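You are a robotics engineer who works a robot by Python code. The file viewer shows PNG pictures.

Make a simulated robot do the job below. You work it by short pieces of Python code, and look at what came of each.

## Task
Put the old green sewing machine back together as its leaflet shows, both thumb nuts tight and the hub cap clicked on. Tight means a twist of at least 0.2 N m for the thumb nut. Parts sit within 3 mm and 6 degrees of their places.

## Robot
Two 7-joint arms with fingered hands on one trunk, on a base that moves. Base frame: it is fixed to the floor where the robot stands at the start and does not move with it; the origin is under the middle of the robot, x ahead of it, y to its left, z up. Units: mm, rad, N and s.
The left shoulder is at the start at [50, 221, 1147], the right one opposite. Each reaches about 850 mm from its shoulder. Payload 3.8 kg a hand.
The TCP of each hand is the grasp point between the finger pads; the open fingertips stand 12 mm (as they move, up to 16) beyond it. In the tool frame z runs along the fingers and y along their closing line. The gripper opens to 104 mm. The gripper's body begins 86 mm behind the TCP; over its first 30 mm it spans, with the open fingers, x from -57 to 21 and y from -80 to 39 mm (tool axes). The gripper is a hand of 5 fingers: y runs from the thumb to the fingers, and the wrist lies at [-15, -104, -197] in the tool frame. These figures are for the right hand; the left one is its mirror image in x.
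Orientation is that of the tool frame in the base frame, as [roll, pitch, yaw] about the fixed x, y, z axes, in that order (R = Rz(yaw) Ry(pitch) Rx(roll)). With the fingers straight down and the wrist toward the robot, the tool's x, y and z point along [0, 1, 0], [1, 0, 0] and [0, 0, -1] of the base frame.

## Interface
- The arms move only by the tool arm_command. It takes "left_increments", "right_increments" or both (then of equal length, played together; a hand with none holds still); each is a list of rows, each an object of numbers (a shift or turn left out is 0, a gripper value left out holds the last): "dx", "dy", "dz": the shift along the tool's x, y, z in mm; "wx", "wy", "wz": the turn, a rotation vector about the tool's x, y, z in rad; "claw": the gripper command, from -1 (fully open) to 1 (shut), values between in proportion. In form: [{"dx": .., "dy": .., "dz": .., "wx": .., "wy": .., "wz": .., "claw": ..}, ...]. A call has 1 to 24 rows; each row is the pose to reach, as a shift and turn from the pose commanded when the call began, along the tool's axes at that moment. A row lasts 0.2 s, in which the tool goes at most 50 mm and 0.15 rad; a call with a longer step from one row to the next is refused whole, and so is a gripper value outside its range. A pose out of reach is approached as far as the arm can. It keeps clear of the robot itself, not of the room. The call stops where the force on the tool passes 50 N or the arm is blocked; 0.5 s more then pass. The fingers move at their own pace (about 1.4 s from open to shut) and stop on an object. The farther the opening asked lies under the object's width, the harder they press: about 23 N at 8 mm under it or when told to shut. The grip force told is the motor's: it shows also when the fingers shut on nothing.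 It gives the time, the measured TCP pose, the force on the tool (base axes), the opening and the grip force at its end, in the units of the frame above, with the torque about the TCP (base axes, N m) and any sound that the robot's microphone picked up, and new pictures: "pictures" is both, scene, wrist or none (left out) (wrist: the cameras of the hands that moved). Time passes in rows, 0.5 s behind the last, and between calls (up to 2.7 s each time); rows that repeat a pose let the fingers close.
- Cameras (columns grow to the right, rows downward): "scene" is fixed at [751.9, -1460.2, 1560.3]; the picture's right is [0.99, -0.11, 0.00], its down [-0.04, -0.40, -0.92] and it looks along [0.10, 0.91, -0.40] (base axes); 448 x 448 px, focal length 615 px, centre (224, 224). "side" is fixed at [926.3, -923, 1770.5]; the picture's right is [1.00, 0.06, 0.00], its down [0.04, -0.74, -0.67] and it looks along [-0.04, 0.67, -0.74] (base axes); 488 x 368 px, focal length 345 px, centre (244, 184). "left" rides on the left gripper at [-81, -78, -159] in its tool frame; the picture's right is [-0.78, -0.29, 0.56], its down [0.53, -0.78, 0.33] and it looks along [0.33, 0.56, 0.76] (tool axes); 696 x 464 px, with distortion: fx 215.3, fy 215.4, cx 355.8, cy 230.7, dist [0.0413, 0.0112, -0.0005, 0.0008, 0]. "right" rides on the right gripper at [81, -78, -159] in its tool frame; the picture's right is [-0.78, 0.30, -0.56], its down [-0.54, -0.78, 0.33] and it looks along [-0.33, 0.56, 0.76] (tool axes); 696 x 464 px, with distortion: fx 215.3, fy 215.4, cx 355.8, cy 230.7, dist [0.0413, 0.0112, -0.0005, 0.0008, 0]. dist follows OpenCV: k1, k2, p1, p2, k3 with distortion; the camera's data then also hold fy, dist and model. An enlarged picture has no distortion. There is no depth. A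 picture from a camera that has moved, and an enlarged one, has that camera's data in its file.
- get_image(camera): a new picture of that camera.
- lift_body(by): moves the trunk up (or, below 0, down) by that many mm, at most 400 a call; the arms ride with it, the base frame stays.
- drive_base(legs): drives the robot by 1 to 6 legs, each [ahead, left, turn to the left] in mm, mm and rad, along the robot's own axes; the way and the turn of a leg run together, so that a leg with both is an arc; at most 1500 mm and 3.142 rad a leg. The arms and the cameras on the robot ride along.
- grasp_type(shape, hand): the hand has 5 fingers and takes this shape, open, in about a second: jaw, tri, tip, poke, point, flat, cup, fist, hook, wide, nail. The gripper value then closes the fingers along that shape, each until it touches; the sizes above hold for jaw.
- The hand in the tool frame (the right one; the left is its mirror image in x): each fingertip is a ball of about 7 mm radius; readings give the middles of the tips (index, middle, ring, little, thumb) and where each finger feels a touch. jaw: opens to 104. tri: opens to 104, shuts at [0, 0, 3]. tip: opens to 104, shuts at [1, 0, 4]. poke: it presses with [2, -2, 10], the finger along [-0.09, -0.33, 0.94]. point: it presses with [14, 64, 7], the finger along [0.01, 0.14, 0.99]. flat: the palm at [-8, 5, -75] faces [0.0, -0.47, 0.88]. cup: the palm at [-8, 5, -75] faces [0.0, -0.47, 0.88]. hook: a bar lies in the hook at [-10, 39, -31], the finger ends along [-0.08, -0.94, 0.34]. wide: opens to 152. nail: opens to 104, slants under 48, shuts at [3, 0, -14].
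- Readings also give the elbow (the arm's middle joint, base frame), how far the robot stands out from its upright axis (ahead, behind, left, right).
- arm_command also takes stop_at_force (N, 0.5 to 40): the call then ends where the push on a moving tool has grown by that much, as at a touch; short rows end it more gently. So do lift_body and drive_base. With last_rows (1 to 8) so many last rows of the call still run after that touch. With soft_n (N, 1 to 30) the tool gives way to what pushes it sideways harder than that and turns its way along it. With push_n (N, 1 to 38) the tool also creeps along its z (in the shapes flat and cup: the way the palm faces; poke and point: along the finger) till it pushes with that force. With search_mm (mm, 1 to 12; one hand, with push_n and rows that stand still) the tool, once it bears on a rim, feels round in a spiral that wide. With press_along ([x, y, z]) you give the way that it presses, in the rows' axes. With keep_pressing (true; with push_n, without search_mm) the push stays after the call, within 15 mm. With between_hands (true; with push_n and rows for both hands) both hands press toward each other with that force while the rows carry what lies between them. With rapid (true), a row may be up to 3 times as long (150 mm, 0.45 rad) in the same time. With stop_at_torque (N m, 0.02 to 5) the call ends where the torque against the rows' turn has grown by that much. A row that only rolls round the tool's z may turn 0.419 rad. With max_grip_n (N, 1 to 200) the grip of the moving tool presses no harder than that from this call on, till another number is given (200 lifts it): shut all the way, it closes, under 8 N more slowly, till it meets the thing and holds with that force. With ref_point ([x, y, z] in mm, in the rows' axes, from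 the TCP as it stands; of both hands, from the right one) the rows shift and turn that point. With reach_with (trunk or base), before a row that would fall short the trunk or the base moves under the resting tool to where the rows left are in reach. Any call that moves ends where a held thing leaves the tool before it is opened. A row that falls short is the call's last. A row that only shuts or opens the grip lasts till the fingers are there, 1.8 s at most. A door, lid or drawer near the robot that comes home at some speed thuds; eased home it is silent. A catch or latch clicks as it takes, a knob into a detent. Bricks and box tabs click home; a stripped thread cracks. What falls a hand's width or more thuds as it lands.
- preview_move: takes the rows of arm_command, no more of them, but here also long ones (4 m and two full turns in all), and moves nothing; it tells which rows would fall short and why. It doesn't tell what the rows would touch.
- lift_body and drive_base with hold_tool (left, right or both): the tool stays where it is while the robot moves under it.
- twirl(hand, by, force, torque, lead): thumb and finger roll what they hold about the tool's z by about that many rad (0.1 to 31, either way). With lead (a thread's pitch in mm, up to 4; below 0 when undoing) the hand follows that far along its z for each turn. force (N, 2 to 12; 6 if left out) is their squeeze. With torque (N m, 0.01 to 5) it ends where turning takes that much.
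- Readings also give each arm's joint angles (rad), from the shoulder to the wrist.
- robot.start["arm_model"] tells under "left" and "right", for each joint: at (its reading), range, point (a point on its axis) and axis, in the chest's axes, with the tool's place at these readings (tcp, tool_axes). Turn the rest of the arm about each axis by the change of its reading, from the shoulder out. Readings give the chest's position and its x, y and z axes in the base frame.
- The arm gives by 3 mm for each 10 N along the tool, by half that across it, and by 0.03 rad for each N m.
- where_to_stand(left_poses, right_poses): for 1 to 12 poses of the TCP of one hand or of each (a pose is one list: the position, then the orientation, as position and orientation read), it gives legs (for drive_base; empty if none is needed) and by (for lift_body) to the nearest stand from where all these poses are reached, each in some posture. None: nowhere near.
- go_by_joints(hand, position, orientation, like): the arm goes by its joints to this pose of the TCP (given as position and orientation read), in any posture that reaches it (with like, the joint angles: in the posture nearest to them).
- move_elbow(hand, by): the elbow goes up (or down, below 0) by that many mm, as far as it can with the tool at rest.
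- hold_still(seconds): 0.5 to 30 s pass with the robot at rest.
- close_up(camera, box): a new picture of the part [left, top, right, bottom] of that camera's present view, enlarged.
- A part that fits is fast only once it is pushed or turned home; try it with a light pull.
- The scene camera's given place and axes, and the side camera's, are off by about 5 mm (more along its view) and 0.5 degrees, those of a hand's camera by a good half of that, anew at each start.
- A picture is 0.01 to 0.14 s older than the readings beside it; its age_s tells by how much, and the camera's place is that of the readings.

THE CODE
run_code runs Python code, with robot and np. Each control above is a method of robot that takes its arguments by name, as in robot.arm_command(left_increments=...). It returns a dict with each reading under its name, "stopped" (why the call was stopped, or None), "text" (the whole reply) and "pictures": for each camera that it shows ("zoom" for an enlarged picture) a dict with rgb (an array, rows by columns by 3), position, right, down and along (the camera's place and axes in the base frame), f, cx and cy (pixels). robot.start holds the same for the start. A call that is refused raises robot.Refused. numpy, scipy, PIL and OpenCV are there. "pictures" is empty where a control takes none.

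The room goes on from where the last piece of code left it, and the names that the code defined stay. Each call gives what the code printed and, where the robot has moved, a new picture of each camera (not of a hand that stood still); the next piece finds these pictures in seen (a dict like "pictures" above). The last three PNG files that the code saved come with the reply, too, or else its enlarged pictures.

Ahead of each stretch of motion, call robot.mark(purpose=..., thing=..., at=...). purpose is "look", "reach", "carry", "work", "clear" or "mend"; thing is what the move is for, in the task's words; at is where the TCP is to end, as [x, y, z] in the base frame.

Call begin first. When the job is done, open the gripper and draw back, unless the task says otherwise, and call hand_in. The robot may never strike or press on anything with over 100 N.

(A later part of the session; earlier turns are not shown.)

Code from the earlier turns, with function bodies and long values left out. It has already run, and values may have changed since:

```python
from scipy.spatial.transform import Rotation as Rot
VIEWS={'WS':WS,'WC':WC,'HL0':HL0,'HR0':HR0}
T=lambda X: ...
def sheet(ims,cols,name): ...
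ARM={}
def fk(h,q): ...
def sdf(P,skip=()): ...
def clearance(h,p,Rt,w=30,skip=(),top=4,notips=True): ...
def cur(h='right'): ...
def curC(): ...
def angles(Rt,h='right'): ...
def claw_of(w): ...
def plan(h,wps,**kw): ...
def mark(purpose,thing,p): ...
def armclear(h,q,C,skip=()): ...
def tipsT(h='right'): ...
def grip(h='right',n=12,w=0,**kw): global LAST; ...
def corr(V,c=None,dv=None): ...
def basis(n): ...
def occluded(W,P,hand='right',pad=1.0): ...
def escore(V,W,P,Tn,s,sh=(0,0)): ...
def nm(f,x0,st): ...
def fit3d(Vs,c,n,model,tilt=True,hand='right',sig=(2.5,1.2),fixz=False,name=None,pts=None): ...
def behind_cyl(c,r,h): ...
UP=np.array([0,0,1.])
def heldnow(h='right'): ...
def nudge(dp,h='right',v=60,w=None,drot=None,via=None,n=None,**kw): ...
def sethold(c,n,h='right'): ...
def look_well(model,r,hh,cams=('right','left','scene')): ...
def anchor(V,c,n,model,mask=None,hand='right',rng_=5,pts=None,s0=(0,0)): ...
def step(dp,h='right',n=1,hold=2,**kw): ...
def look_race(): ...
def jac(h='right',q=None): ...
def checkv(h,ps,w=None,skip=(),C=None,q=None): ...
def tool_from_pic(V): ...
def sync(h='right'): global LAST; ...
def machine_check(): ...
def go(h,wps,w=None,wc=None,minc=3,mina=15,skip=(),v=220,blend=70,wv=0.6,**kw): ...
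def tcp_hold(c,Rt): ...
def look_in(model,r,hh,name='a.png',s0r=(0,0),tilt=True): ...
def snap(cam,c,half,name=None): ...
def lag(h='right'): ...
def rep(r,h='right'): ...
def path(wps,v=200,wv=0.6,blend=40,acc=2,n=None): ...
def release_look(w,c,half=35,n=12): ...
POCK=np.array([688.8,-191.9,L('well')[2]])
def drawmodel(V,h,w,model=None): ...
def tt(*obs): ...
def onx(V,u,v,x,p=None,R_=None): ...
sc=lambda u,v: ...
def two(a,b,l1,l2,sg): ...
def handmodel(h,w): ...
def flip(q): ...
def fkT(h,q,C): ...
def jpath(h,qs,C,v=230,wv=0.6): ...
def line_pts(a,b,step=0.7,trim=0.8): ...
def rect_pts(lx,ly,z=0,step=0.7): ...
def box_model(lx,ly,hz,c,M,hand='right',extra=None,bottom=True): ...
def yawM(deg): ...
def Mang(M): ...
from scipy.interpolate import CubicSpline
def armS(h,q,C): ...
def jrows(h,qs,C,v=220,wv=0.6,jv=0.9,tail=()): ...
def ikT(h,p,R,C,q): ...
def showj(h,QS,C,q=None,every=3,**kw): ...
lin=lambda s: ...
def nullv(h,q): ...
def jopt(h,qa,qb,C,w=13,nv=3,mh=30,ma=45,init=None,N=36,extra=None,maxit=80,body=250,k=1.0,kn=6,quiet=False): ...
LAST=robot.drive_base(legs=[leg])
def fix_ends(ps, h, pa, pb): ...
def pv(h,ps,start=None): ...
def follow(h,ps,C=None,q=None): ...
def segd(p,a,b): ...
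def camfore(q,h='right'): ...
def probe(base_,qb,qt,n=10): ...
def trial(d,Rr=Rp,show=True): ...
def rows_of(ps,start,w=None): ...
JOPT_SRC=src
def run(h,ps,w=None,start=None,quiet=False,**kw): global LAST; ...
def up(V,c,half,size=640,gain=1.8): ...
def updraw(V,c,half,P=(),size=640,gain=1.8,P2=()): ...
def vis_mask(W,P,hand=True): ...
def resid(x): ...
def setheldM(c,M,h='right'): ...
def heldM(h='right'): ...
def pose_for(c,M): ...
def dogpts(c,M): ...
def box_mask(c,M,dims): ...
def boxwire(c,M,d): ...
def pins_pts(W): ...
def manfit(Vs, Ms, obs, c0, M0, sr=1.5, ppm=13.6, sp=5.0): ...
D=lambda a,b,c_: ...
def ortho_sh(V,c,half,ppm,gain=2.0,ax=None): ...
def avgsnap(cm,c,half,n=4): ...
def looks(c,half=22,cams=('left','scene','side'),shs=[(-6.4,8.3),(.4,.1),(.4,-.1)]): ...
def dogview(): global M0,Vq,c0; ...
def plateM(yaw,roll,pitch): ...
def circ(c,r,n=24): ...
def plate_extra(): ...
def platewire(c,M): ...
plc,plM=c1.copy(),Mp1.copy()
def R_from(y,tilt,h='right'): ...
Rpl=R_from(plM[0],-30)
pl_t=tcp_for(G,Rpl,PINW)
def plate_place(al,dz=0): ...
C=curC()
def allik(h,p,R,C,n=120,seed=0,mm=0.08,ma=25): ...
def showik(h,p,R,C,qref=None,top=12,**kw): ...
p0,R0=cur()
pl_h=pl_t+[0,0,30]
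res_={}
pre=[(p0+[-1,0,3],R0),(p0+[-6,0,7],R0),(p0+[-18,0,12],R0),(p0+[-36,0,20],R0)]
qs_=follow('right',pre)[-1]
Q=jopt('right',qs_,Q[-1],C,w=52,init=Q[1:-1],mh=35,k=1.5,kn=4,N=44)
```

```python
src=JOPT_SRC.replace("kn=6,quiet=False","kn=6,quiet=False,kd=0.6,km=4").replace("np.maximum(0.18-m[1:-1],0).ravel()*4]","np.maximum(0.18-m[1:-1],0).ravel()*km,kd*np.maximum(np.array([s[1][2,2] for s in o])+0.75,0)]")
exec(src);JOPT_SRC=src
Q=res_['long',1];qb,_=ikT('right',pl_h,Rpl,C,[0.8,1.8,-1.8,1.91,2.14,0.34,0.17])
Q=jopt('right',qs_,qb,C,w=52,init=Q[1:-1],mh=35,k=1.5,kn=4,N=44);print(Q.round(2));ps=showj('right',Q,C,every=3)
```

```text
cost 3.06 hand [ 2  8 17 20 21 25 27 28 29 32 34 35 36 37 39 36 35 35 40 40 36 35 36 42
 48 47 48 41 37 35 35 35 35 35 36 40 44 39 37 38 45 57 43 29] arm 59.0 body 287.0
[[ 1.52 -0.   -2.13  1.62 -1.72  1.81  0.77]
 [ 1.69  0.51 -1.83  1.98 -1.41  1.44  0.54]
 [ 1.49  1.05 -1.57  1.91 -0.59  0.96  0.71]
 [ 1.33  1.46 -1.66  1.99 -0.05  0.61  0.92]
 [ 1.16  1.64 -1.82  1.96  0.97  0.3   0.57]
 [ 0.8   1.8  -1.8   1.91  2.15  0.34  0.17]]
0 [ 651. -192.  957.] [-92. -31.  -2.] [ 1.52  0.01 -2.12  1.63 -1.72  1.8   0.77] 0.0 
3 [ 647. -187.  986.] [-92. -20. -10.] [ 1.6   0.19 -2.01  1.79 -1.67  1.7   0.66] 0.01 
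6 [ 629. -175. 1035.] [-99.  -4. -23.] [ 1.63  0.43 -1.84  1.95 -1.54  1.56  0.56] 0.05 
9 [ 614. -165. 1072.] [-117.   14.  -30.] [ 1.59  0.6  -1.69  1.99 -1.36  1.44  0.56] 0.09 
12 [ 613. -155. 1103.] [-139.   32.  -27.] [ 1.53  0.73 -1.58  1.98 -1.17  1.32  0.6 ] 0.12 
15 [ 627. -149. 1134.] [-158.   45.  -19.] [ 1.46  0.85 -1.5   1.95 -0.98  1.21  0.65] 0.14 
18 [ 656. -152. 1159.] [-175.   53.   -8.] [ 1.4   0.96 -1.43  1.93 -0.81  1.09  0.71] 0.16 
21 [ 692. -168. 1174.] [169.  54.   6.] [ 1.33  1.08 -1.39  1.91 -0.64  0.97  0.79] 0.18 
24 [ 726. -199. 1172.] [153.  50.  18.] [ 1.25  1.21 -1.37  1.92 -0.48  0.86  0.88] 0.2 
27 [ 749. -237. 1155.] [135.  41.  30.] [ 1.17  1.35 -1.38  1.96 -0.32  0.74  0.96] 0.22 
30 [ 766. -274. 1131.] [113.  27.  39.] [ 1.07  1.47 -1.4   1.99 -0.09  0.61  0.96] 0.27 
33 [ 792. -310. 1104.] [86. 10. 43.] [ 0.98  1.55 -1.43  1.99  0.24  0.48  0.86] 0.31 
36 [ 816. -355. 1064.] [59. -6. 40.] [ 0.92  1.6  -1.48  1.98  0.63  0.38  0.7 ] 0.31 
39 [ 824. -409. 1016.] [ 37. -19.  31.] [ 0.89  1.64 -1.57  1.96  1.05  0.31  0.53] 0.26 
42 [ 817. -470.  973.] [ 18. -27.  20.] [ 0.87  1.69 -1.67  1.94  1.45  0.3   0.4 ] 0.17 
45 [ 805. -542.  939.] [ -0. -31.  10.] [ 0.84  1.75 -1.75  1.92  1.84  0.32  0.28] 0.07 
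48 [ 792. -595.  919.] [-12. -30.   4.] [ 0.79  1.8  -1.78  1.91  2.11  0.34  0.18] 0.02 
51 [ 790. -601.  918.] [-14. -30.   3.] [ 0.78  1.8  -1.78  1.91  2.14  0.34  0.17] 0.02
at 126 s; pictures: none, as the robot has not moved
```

```python
def jrows(h,qs,C,v=220,wv=0.68,jv=0.9,up=(.12,.32,.65),dn=(.65,.32,.14,.05,.02)):
    Q=CubicSpline(np.linspace(0,1,len(qs)),qs,bc_type='natural')(np.linspace(0,1,300));F=[fkT(h,q,C) for q in Q]
    d=np.array([max(np.linalg.norm(F[i+1][0]-F[i][0])/v,Rot.from_matrix(F[i][1].T@F[i+1][1]).magnitude()/wv,np.abs(Q[i+1]-Q[i]).max()/jv) for i in range(299)]);S=np.r_[0,np.cumsum(d)]/0.2
    up,dn=list(up),list(dn);rest=S[-1]-sum(up)-sum(dn);k=max(int(np.ceil(rest)),1);sp=np.array(up+[max(rest,.1)/k]*k+dn);ss=np.cumsum(sp)/sp.sum()*S[-1]
    Qs=np.array([np.interp(ss,S,Q[:,j]) for j in range(7)]).T
    return [fkT(h,q,C) for q in Qs],Qs
def run(h,ps,w=None,start=None,quiet=False,**kw):
    global LAST
    start=cur(h) if start is None else start;k=-(-len(ps)//24);m=-(-len(ps)//k)
    for i in range(0,len(ps),m):
        ch=ps[i:i+m];rows=rows_of(ch,start,w if w is None or np.isscalar(w) else None)
        if w is not None and not np.isscalar(w):
            for row,ww in zip(rows,w[i:i+m]):
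                if ww is not None: row['claw']=claw_of(ww)
        r=robot.arm_command(**{h+'_increments':rows},**kw);LAST=r;start=ch[-1]
        if r['stopped']: break
    if not quiet: rep(r,h)
    return r
def checkw(h,ps,ws=None,skip=(),extra=None):
    C=curC();Qf=follow(h,ps);w=LAST[h+'_opening'];hc=[];ac=[];err=[]
    for i,((p,R),q) in enumerate(zip(ps,Qf)):
        if ws is not None and ws[i] is not None: w=w+np.clip(ws[i]-w,-15,15)
        c=clearance(h,p,R,w,skip,1)[0]
        if extra is not None:
            d,ks=sdf(p+extra[:,:3]@R.T,skip);d=d-extra[:,3:4]
            if d.min()<c[1]: c=('load/'+ks[d.min(0).argmin()],round(float(d.min()),1))
        hc.append(c);ac.append(armclear(h,q,C,skip));err.append(np.linalg.norm(fkT(h,q,C)[0]-p))
    lim=ARM[h]['lim'];i=int(np.argmin([c[1] for c in hc]))
    print(len(ps),'rows; hand',[int(c[1]) for c in hc],hc[i],'arm',min(ac),'ikerr',round(max(err),1),'margin',np.minimum(Qf-lim[:,0],lim[:,1]-Qf).min().round(2),'end',Qf[-1].round(2))
    print('  steps',round(max(np.linalg.norm(b[0]-a[0]) for a,b in zip([cur(h)]+ps,ps))),round(max(Rot.from_matrix(a[1].T@b[1]).magnitude() for a,b in zip([cur(h)]+ps,ps)),3),pv(h,ps)[:200])
    return hc
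def blend_to(ps,pa,fa,pb):
    P=np.array([fa[0]]+[p for p,_ in ps]);s=np.cumsum(np.linalg.norm(np.diff(P,axis=0),axis=1));s/=s[-1]
    d0=pa[0]-fa[0];r0=Rot.from_matrix(pa[1]@fa[1].T).as_rotvec();d1=pb[0]-ps[-1][0];r1=Rot.from_matrix(pb[1]@ps[-1][1].T).as_rotvec()
    return [(p+d0*(1-t)+d1*t,Rot.from_rotvec(r0*(1-t)+r1*t).as_matrix()@R) for (p,R),t in zip(ps,s)]
ps,_=jrows('right',Q,C,up=(.6,));ps=pre+blend_to(ps,pre[-1],fkT('right',Q[0],C),(pl_h,Rpl))
ws=[None]*(len(ps)-18)+[77]*18
hc=checkw('right',ps,ws)
```

```text
49 rows; hand [1, 5, 10, 18, 22, 21, 24, 27, 27, 31, 32, 34, 35, 36, 38, 40, 39, 37, 35, 35, 35, 37, 40, 43, 44, 49, 50, 46, 47, 46, 39, 34, 34, 34, 34, 34, 35, 38, 43, 39, 26, 27, 43, 45, 32, 27, 25, 24, 24] ('little/bed', 1.9) arm (49, 'head') ikerr 0.1 margin 0.2 end [ 0.78  1.8  -1.78  1.91  2.14  0.34  0.17]
  steps 32 0.134 every row is in reach
at 126 s; pictures: scene, side
```

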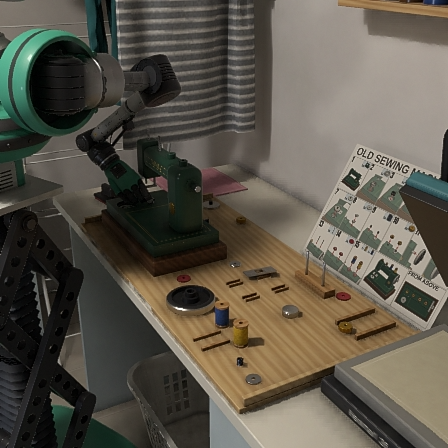

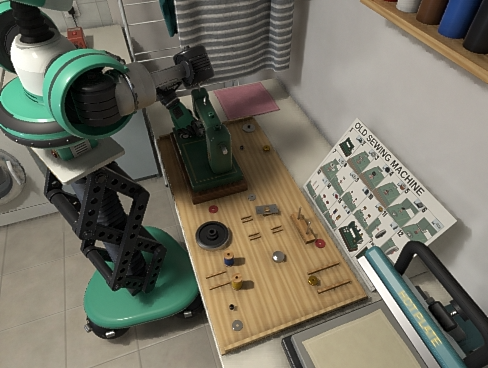

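```python
mark('reach','needle plate',pl_t)
r=run('right',ps,w=ws)
print(np.array(LAST['right_fingertips']))
Vs=[avgsnap(cm,plc,50) for cm in('right','scene','side')]
sheet([updraw(V,plc,55,P=platewire(plc,plM),size=690)[0] for V in Vs]+[updraw(snap('left',POCK,30),POCK,30,size=690)[0]],2,'a.png')
```

```text
t=136.9 stop=None right p=[ 789.31 -600.38  919.55] ang=(-13.76, -29.86, 3.4) F=[-0.2 -0.   0.5] M=[ 0.01  0.02 -0.02] open=77.0 grip=0.1 elbow=[ 492. -768. 1352.] q=[0.787, 1.813, -1.787, 1.922, 2.126, 0.347, 0.185]
   tips [0.4, 46.0, 3.7] [0.1, -46.3, 2.6] {"right joints allow a turn about the tool's z of": [0.0, 0.0]}
   lag [-0.2 -3.1  1. ]
[[  0.4  46.    3.7]
 [ -8.2  -4.2 -46.1]
 [-25.1  -7.2 -54.5]
 [-37.1  -8.3 -61.7]
 [  0.1 -46.3   2.6]]
at 137 s; pictures: scene, right, side, a.png
```

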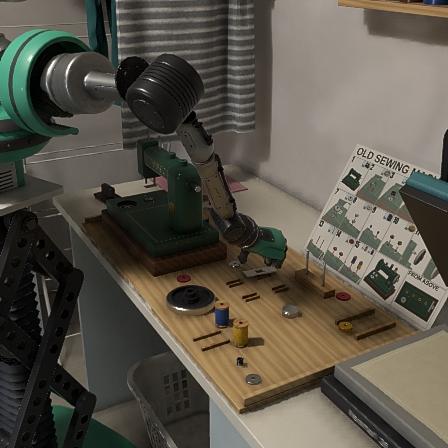

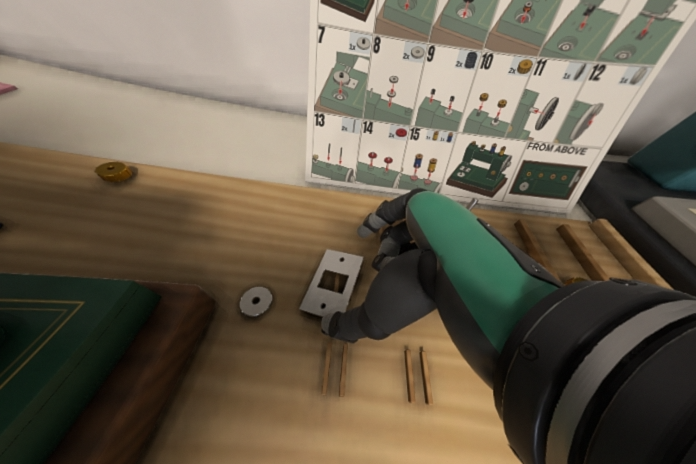

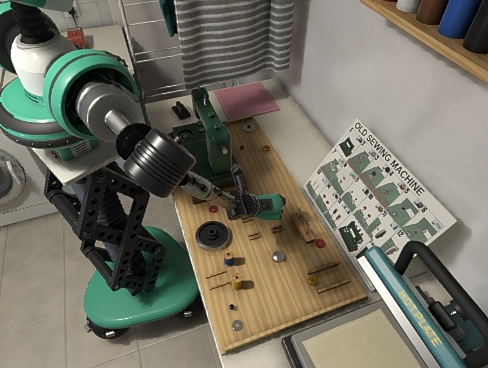

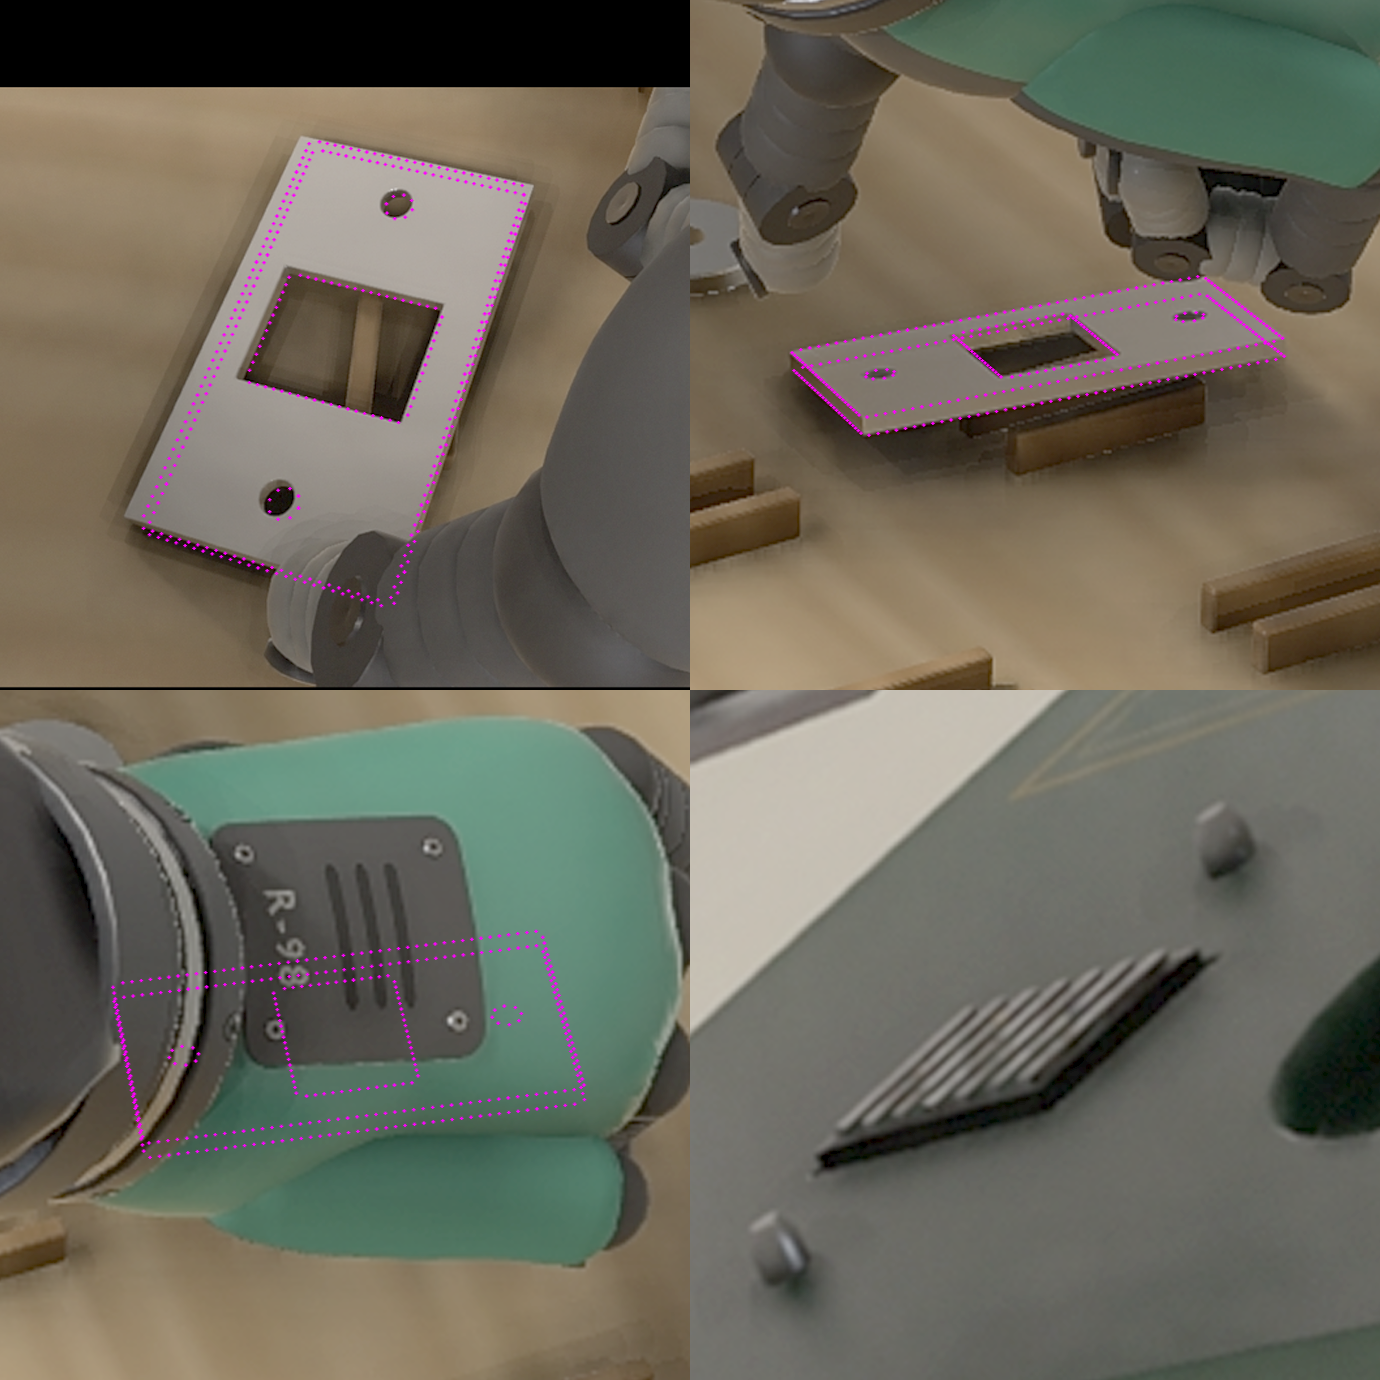

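```python
def fit_plate(Vs,c,M,dims=None,free_sh=(0,),sig=(2.5,1.2),rot=True):
    Ws=[corr(V) for V in Vs];d0=np.array(PLD if dims is None else dims,float)
    def model(d):
        E=rect_pts(70,40,0,.8)[0];Q=np.concatenate([e[0] for e in E])*[d[0]/70,d[1]/40,1];Tn=np.concatenate([e[1] for e in E])
        E=rect_pts(19.5,27,0,.8)[0];Q=np.r_[Q,np.concatenate([e[0] for e in E])*[d[2]/19.5,d[3]/27,1]];Tn=np.r_[Tn,np.concatenate([e[1] for e in E])]
        for s in(-1,1): a,t=circ((s*d[4],0,0),d[5],20);Q=np.r_[Q,a];Tn=np.r_[Tn,t]
        return Q,Tn
    Q0,_=model(d0);ms=[~occluded(W,c+Q0@M,'right') for W in Ws];nd=6 if dims is not None else 0
    def un(x): return c+x[:3],M@Rot.from_rotvec(x[3:6]*0.03*rot).as_matrix().T,(d0+x[6:12]*.7 if nd else d0),x[6+nd:].reshape(-1,2)*3
    def f(x,s):
        cc,MM,d,sh=un(x);Q,Tn=model(d);t=0
        for k,(V,W,m) in enumerate(zip(Vs,Ws,ms)): t-=escore(V,W,(cc+Q@MM)[m],(Tn@MM)[m],s,np.array(V.get('sh',(0,0)))+(sh[free_sh.index(k)] if k in free_sh else 0))
        return t
    x=np.zeros(6+nd+2*len(free_sh))
    for s in sig+sig[-1:]: x=nm(lambda x:f(x,s),x,np.full(len(x),.2*s))
    cc,MM,d,sh=un(x);return cc,MM,d,sh,cc+model(d)[0]@MM
Vside=VIEWS.get('plS')
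cc,MM,d,sh,P=fit_plate(Vs[:2],plc,plM,dims=(70,40.5,19.5,27,26,2.4),free_sh=())
print(cc,Mang(MM),MM.round(3),d.round(2),sh)
sheet([updraw(V,plc,50,P=P[::2],size=690)[0] for V in Vs[:2]],2,'a.png')
print(pv('right',[(pl_t,Rpl)]))
```

```text
[ 794.69341425 -585.9891727   881.52494692] {'yaw': -14.36, 'n': array([-0.016,  0.184,  0.983])} [[ 0.967 -0.248  0.063]
 [ 0.255  0.951 -0.174]
 [-0.016  0.184  0.983]] [71.11 43.03 20.62 27.8  26.13  2.62] []
every row is in reach
at 137 s; pictures: scene, side, a.png
```

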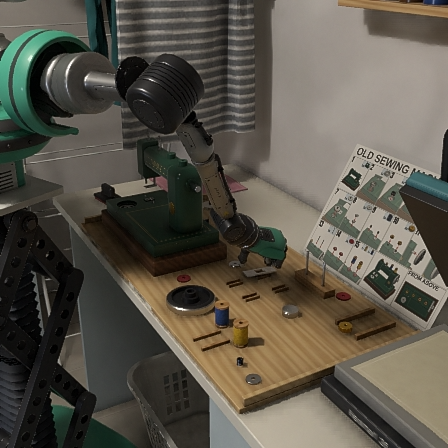

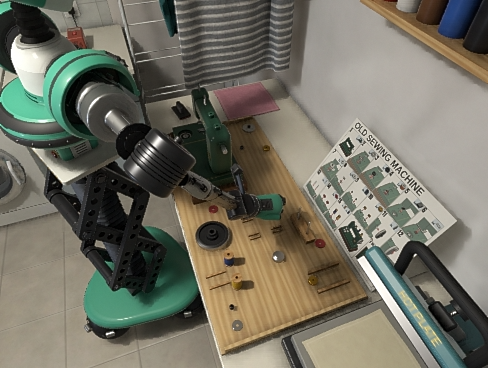

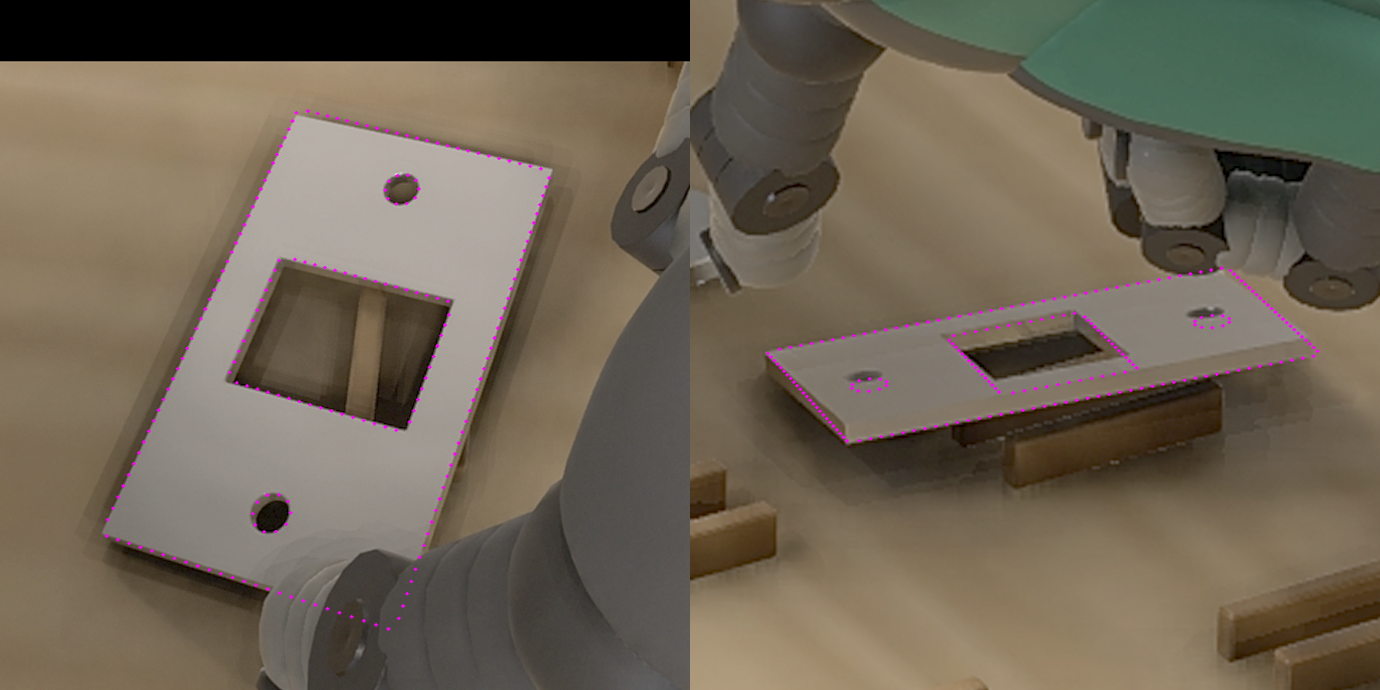

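```python
PL=(70.2,42.2,3);PW=(20.3,27.5);PH=26.0
def plate_extra():
    E=rect_pts(PW[0],PW[1])[0];c1_=circ((PH,0,0),2.55,16);c2_=circ((-PH,0,0),2.55,16)
    return np.concatenate([e[0] for e in E]+[c1_[0],c2_[0]]),np.concatenate([e[1] for e in E]+[c1_[1],c2_[1]])
c2,M2,_=fit3d(Vs[:2],plc+[.3,.6,0],plM,None,sig=(1.5,1.1),pts=box_model(*PL,plc,plM,extra=plate_extra()))
print(c2,Mang(M2),M2.round(3))
c3,M3,_=fit3d(Vs[:1],c2,M2,None,sig=(1.5,1.1),pts=box_model(*PL,plc,plM,extra=plate_extra()));print('right only',c3,Mang(M3))
def ballring(V,c,r=7):
    o=T(corr(V)['position'])-c;e1=np.cross(o,UP);e1/=np.linalg.norm(e1);e2=np.cross(o,e1);e2/=np.linalg.norm(e2);a=np.linspace(0,6.283,36)[:,None];return c+r*(np.cos(a)*e1+np.sin(a)*e2)
ti,th_=tipsT()
print('tips in plate frame',((ti-c2)@M2.T).round(1),((th_-c2)@M2.T).round(1))
Vb=[avgsnap(cm,plc+[0,-8,15],60) for cm in('right','scene')]
sheet([updraw(V,plc+[0,-8,15],62,P=platewire(c2,M2)[::2],P2=np.r_[ballring(V,ti),ballring(V,th_)],size=690)[0] for V in Vb],2,'a.png')
```

```text
[ 794.06783454 -585.53356728  882.93314628] {'yaw': -14.58, 'n': array([-0.003,  0.239,  0.971])} [[ 0.966 -0.251  0.065]
 [ 0.259  0.938 -0.23 ]
 [-0.003  0.239  0.971]]
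right only [ 791.98813059 -586.02820825  887.71086895] {'yaw': -14.1, 'n': array([0.039, 0.206, 0.978])}
tips in plate frame [ 47.4 -20.1  29.5] [-44.8 -22.4  30.3]
at 137 s; pictures: a.png
```

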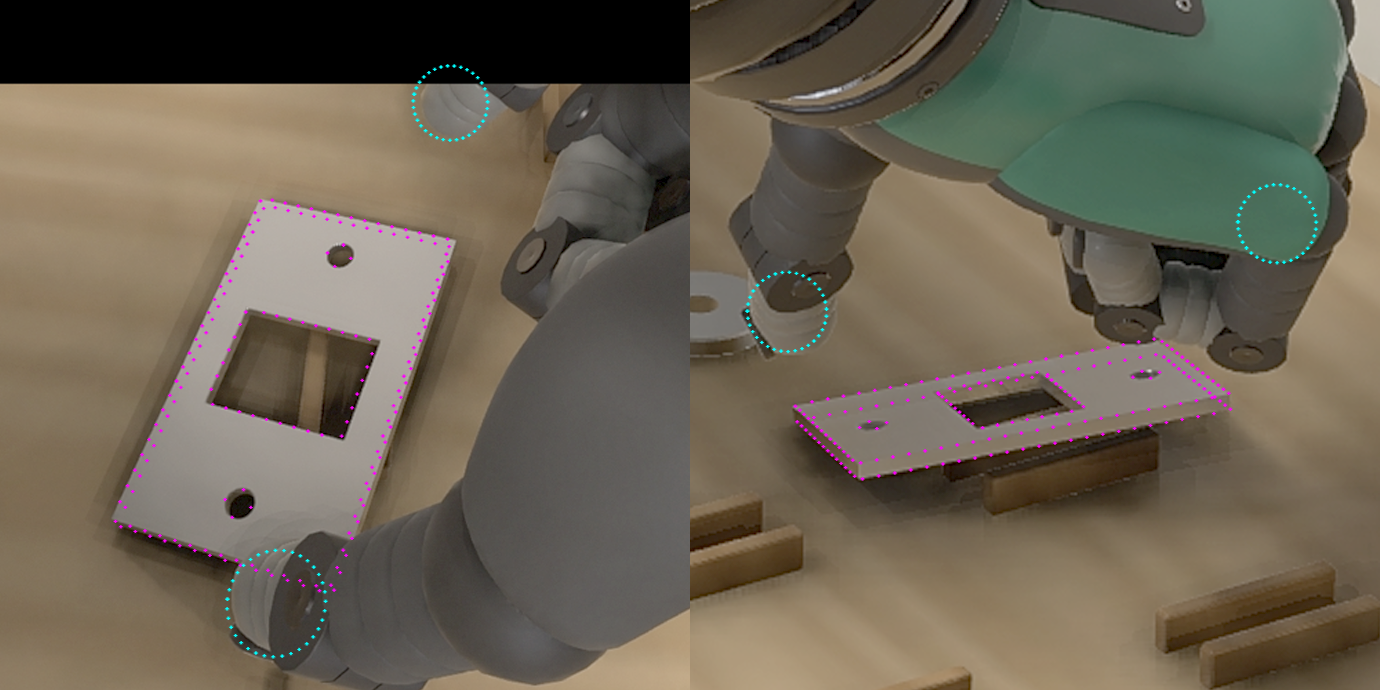

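```python
plc,plM=c2,M2
Rpl=R_from(plM[0],-30);thb=plc+np.array([-43.4,-14,-1.2])@plM;THUMB=np.array([0.2,-45.4,2.8])
pl_t=thb-Rpl@THUMB;print(pl_t,angles(Rpl),((pl_t+Rpl@[.4,45.7,3.7]-plc)@plM.T).round(1))
ps=plan('right',[(pl_t+[0,0,7.5],Rpl)],v=70);print(pv('right',ps))
mark('reach','needle plate',pl_t)
r=run('right',ps)
def platecheck():
    global Vb
    p,R=cur();ti,th_=p+R@[.4,45.7,3.7],p+R@THUMB;print('tips in plate frame',((ti-plc)@plM.T).round(1),((th_-plc)@plM.T).round(1))
    Vb=[avgsnap(cm,plc+[0,-8,3],55) for cm in('right','scene')];Vt=[avgsnap(cm,thb,22) for cm in('right','scene')]
    sheet([updraw(V,plc+[0,-8,3],58,P=platewire(plc,plM)[::2],P2=np.r_[ballring(V,ti),ballring(V,th_)],size=600)[0] for V in Vb]+[updraw(V,thb,22,P=platewire(plc,plM),P2=ballring(V,th_),size=600)[0] for V in Vt],2,'a.png')
platecheck()
```

```text
[ 791.82903885 -600.93879079  887.43899939] (-14.58, -30.0, 3.71) [ 47.7 -13.2  -1.7]
every row is in reach
t=138.3 stop=None right p=[ 790.82 -602.08  895.87] ang=(-14.68, -29.86, 3.86) F=[-0.4  0.3 -1.2] M=[0.   0.01 0.01] open=77.0 grip=0.0 elbow=[ 508. -760. 1342.] q=[0.771, 1.735, -1.817, 1.854, 2.115, 0.407, 0.215]
   tips [0.4, 46.0, 3.7] [0.1, -46.3, 2.6] {"right joints allow a turn about the tool's z of": [0.0, -5.76]}
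   lag [ 1.  -1.7 -0.2]
tips in plate frame [ 47.6 -16.6   6.3] [-43.5 -17.2   6.6]
at 138 s; pictures: scene, right, side, a.png
```

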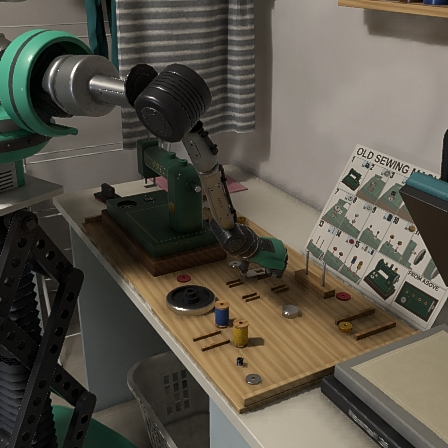

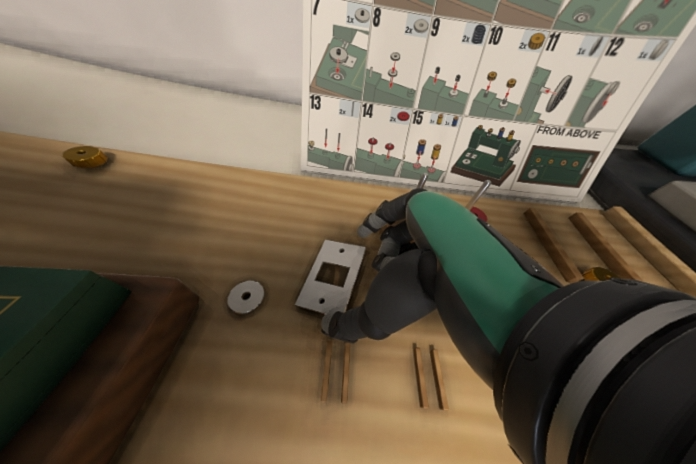

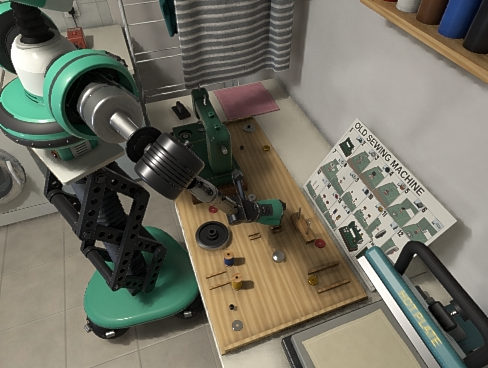

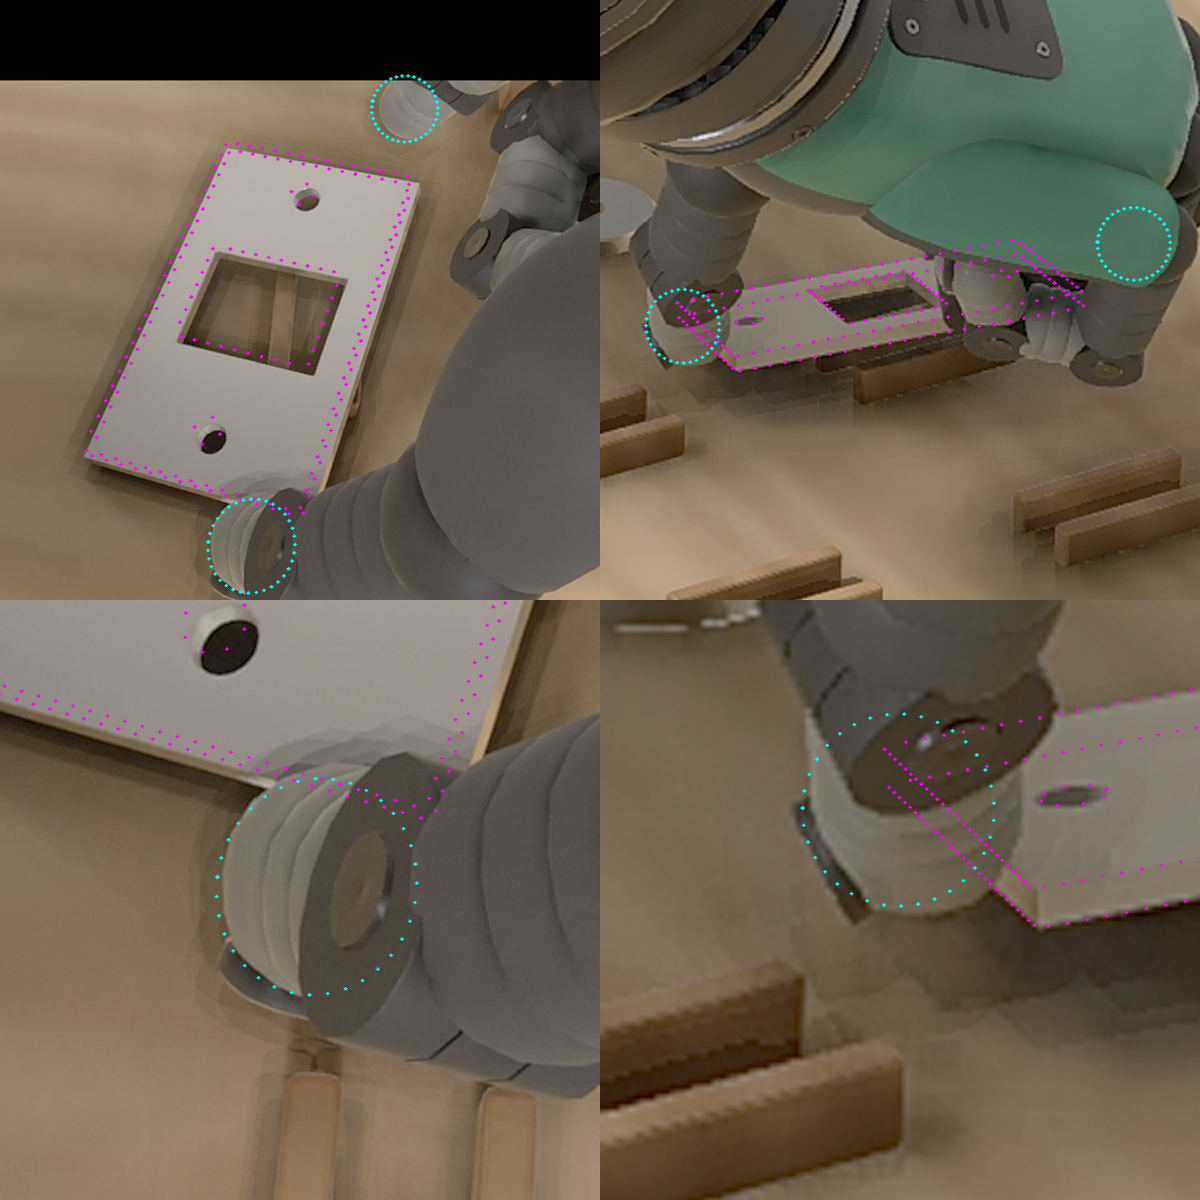

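```python
p,R=cur();d=np.array([-1.1,0.2,0])
ps=[(p+d+[0,0,z],R) for z in(-1.5,-4,-6.5,-8,-8.2,-8.2)]
r=run('right',ps,stop_at_force=2.5);print(r.get('right_touch'))
platecheck()
```

```text
t=139.7 stop=None right p=[ 790.79 -600.14  887.77] ang=(-14.59, -29.84, 3.87) F=[-0.1 -0.9 -0.2] M=[ 0.   -0.02  0.05] open=77.1 grip=0.1 elbow=[ 514. -759. 1332.] q=[0.764, 1.709, -1.827, 1.833, 2.103, 0.422, 0.23]
   tips [0.4, 46.0, 3.7] [0.1, -46.3, 2.6] {"right joints allow a turn about the tool's z of": [0.349, -5.585]}
   lag [-0.  -3.6 -0.2]
None
tips in plate frame [ 46.5 -12.9  -1.1] [-44.6 -13.6  -0.8]
at 140 s; pictures: scene, right, side, a.png
```

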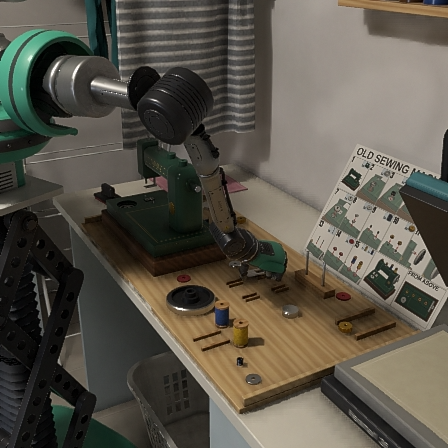

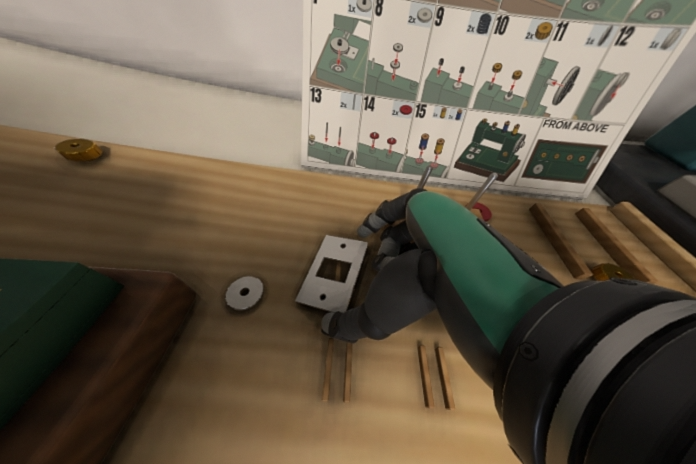

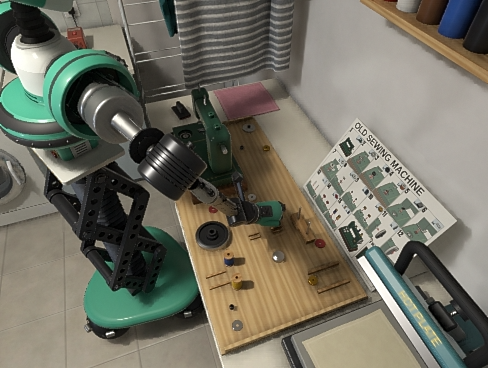

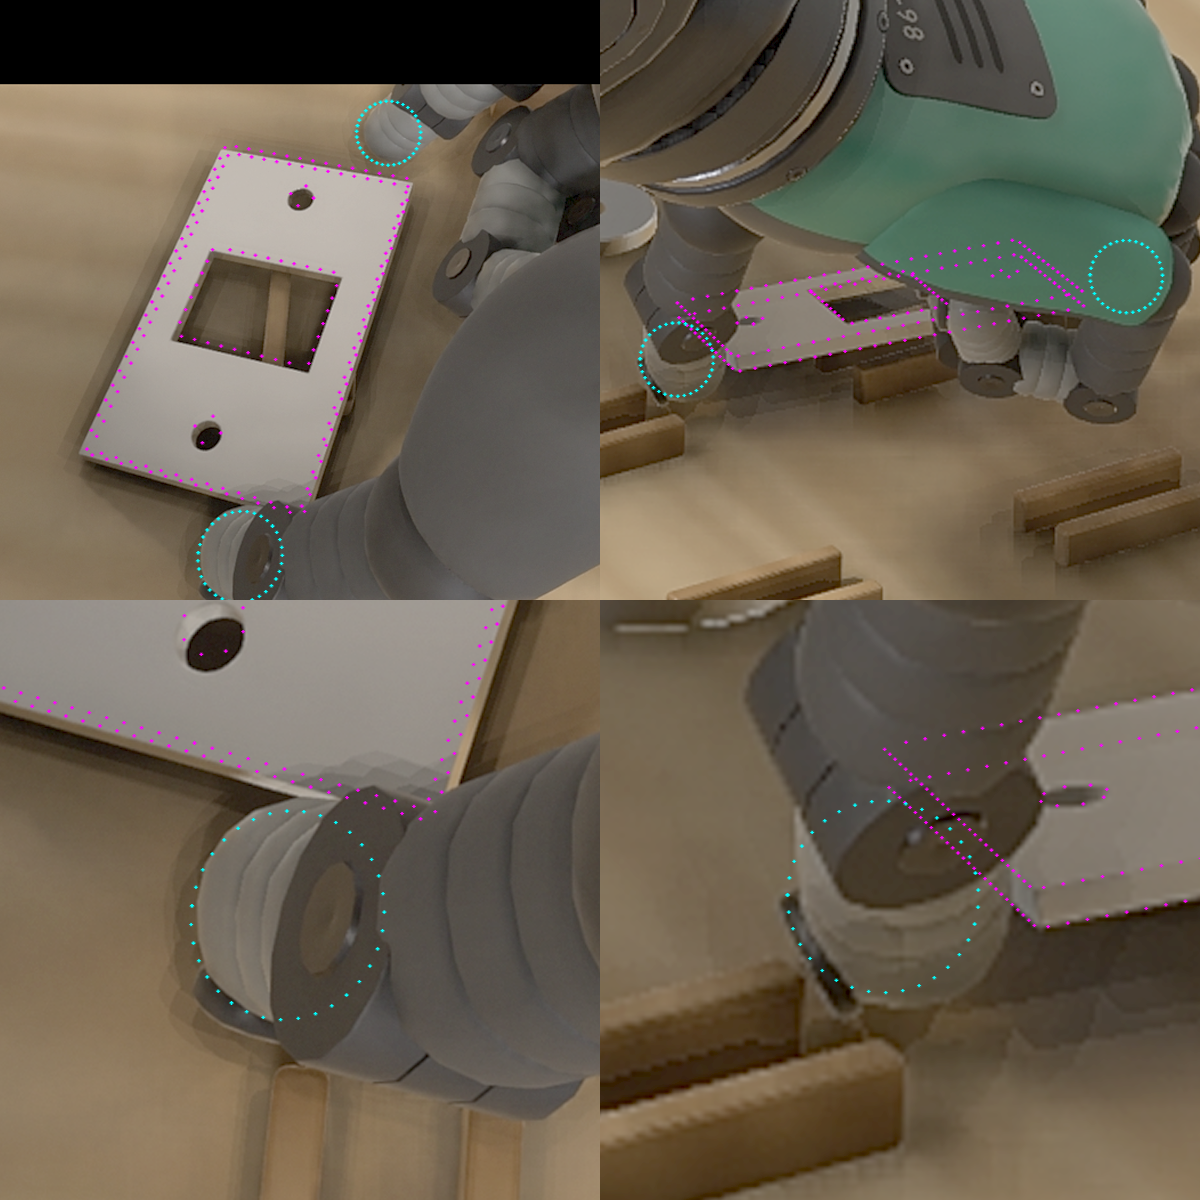

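```python
r=grip(n=12,w=56);print(r.get('right_touch'))
p,R=cur();print([((p+R@np.array(t)-plc)@plM.T).round(1) for t in r['right_touch'] if t is not None])
platecheck()
```

```text
t=141.0 stop=None right p=[ 790.94 -600.12  887.78] ang=(-14.59, -29.83, 3.87) F=[0.4 0.2 0. ] M=[0.02 0.01 0.  ] open=68.5 grip=11.6 elbow=[ 514. -759. 1332.] q=[0.764, 1.709, -1.827, 1.833, 2.103, 0.422, 0.23]
   tips [0.2, 36.2, 0.6] [0.8, -37.8, 2.1] {'right_mean force': [-0.22, 0.25, 0.22], 'right_touch': [[-4.9, 37.5, 6.8], None, None, None, [1.0, -31.8, 2.4]], "right joints allow a turn about the tool's z of": [0.349, -5.585]}
   lag [-0.5 -3.7 -0.3]
[[-4.9, 37.5, 6.8], None, None, None, [1.0, -31.8, 2.4]]
[array([ 38.5, -14.6,  -7. ]), array([-30.8, -13.2,   0.1])]
tips in plate frame [ 46.7 -12.8  -1.1] [-44.4 -13.5  -0.8]
at 141 s; pictures: scene, right, side, a.png
```

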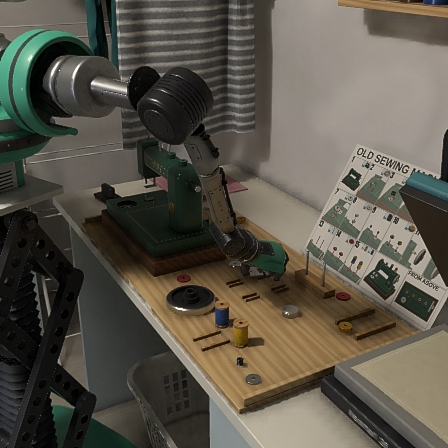

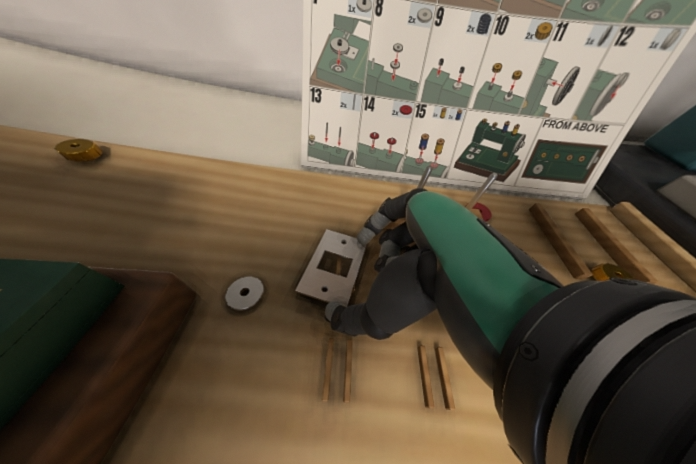

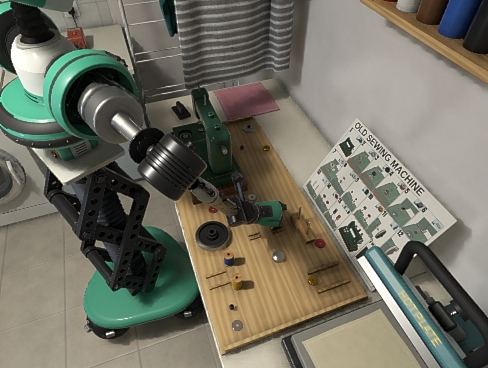

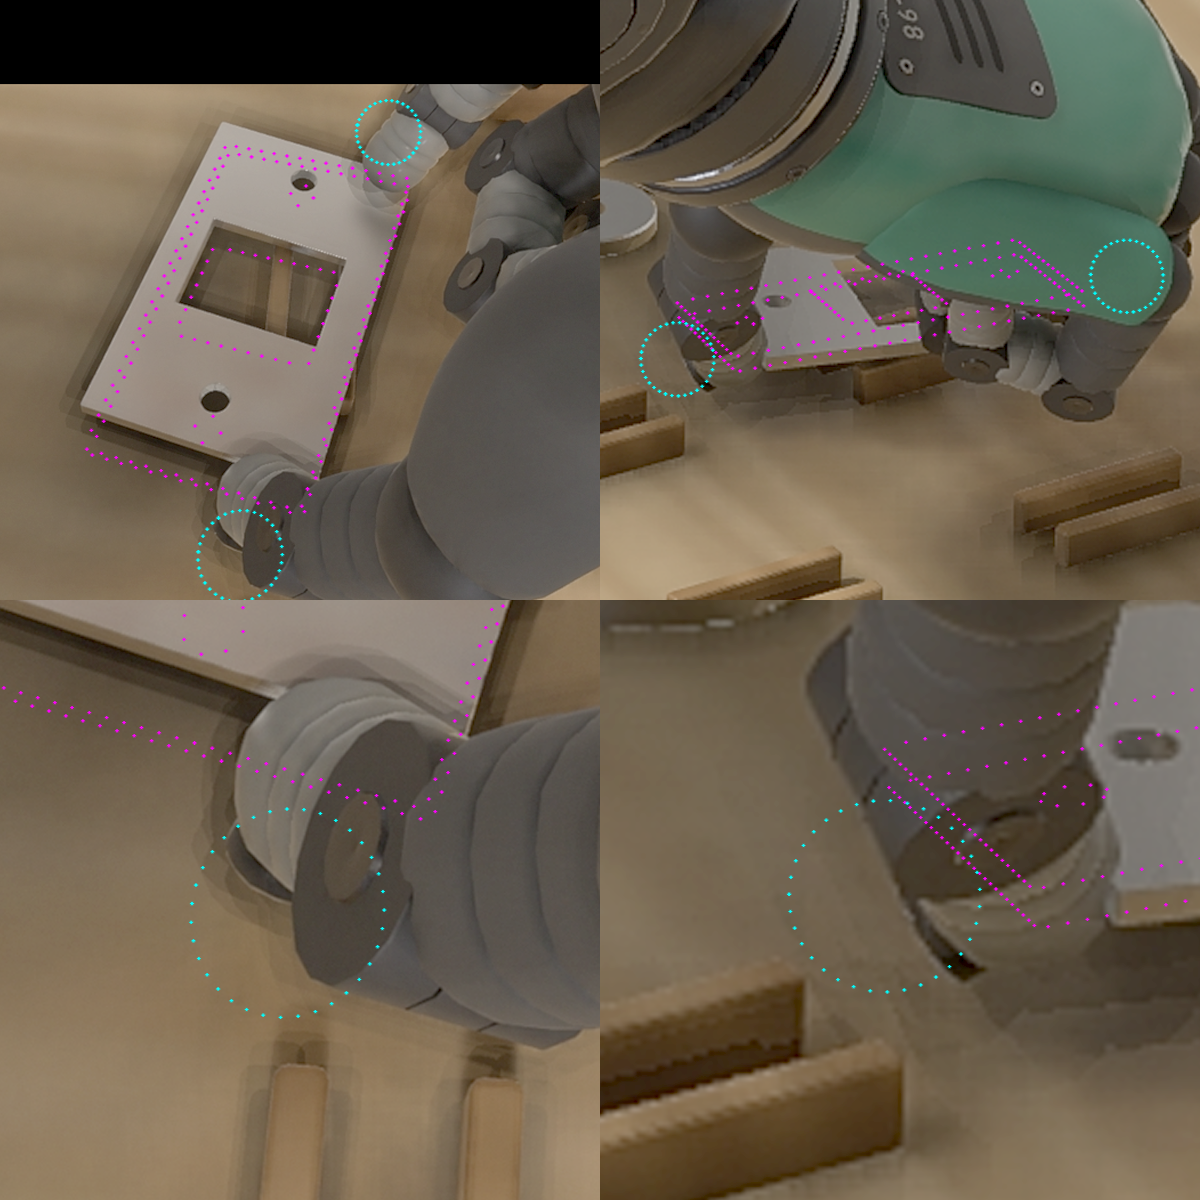

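```python
Vb=[avgsnap(cm,plc+[3,0,0],50) for cm in('right','scene')]
U=[updraw(V,plc+[3,0,0],50,size=690) for V in Vb];sheet([u[0] for u in U]+[updraw(snap('right',plc+[36,-20,0],20),plc+[36,-20,0],20,size=690)[0]],2,'a.png')
```

```text
at 141 s; pictures: a.png
```

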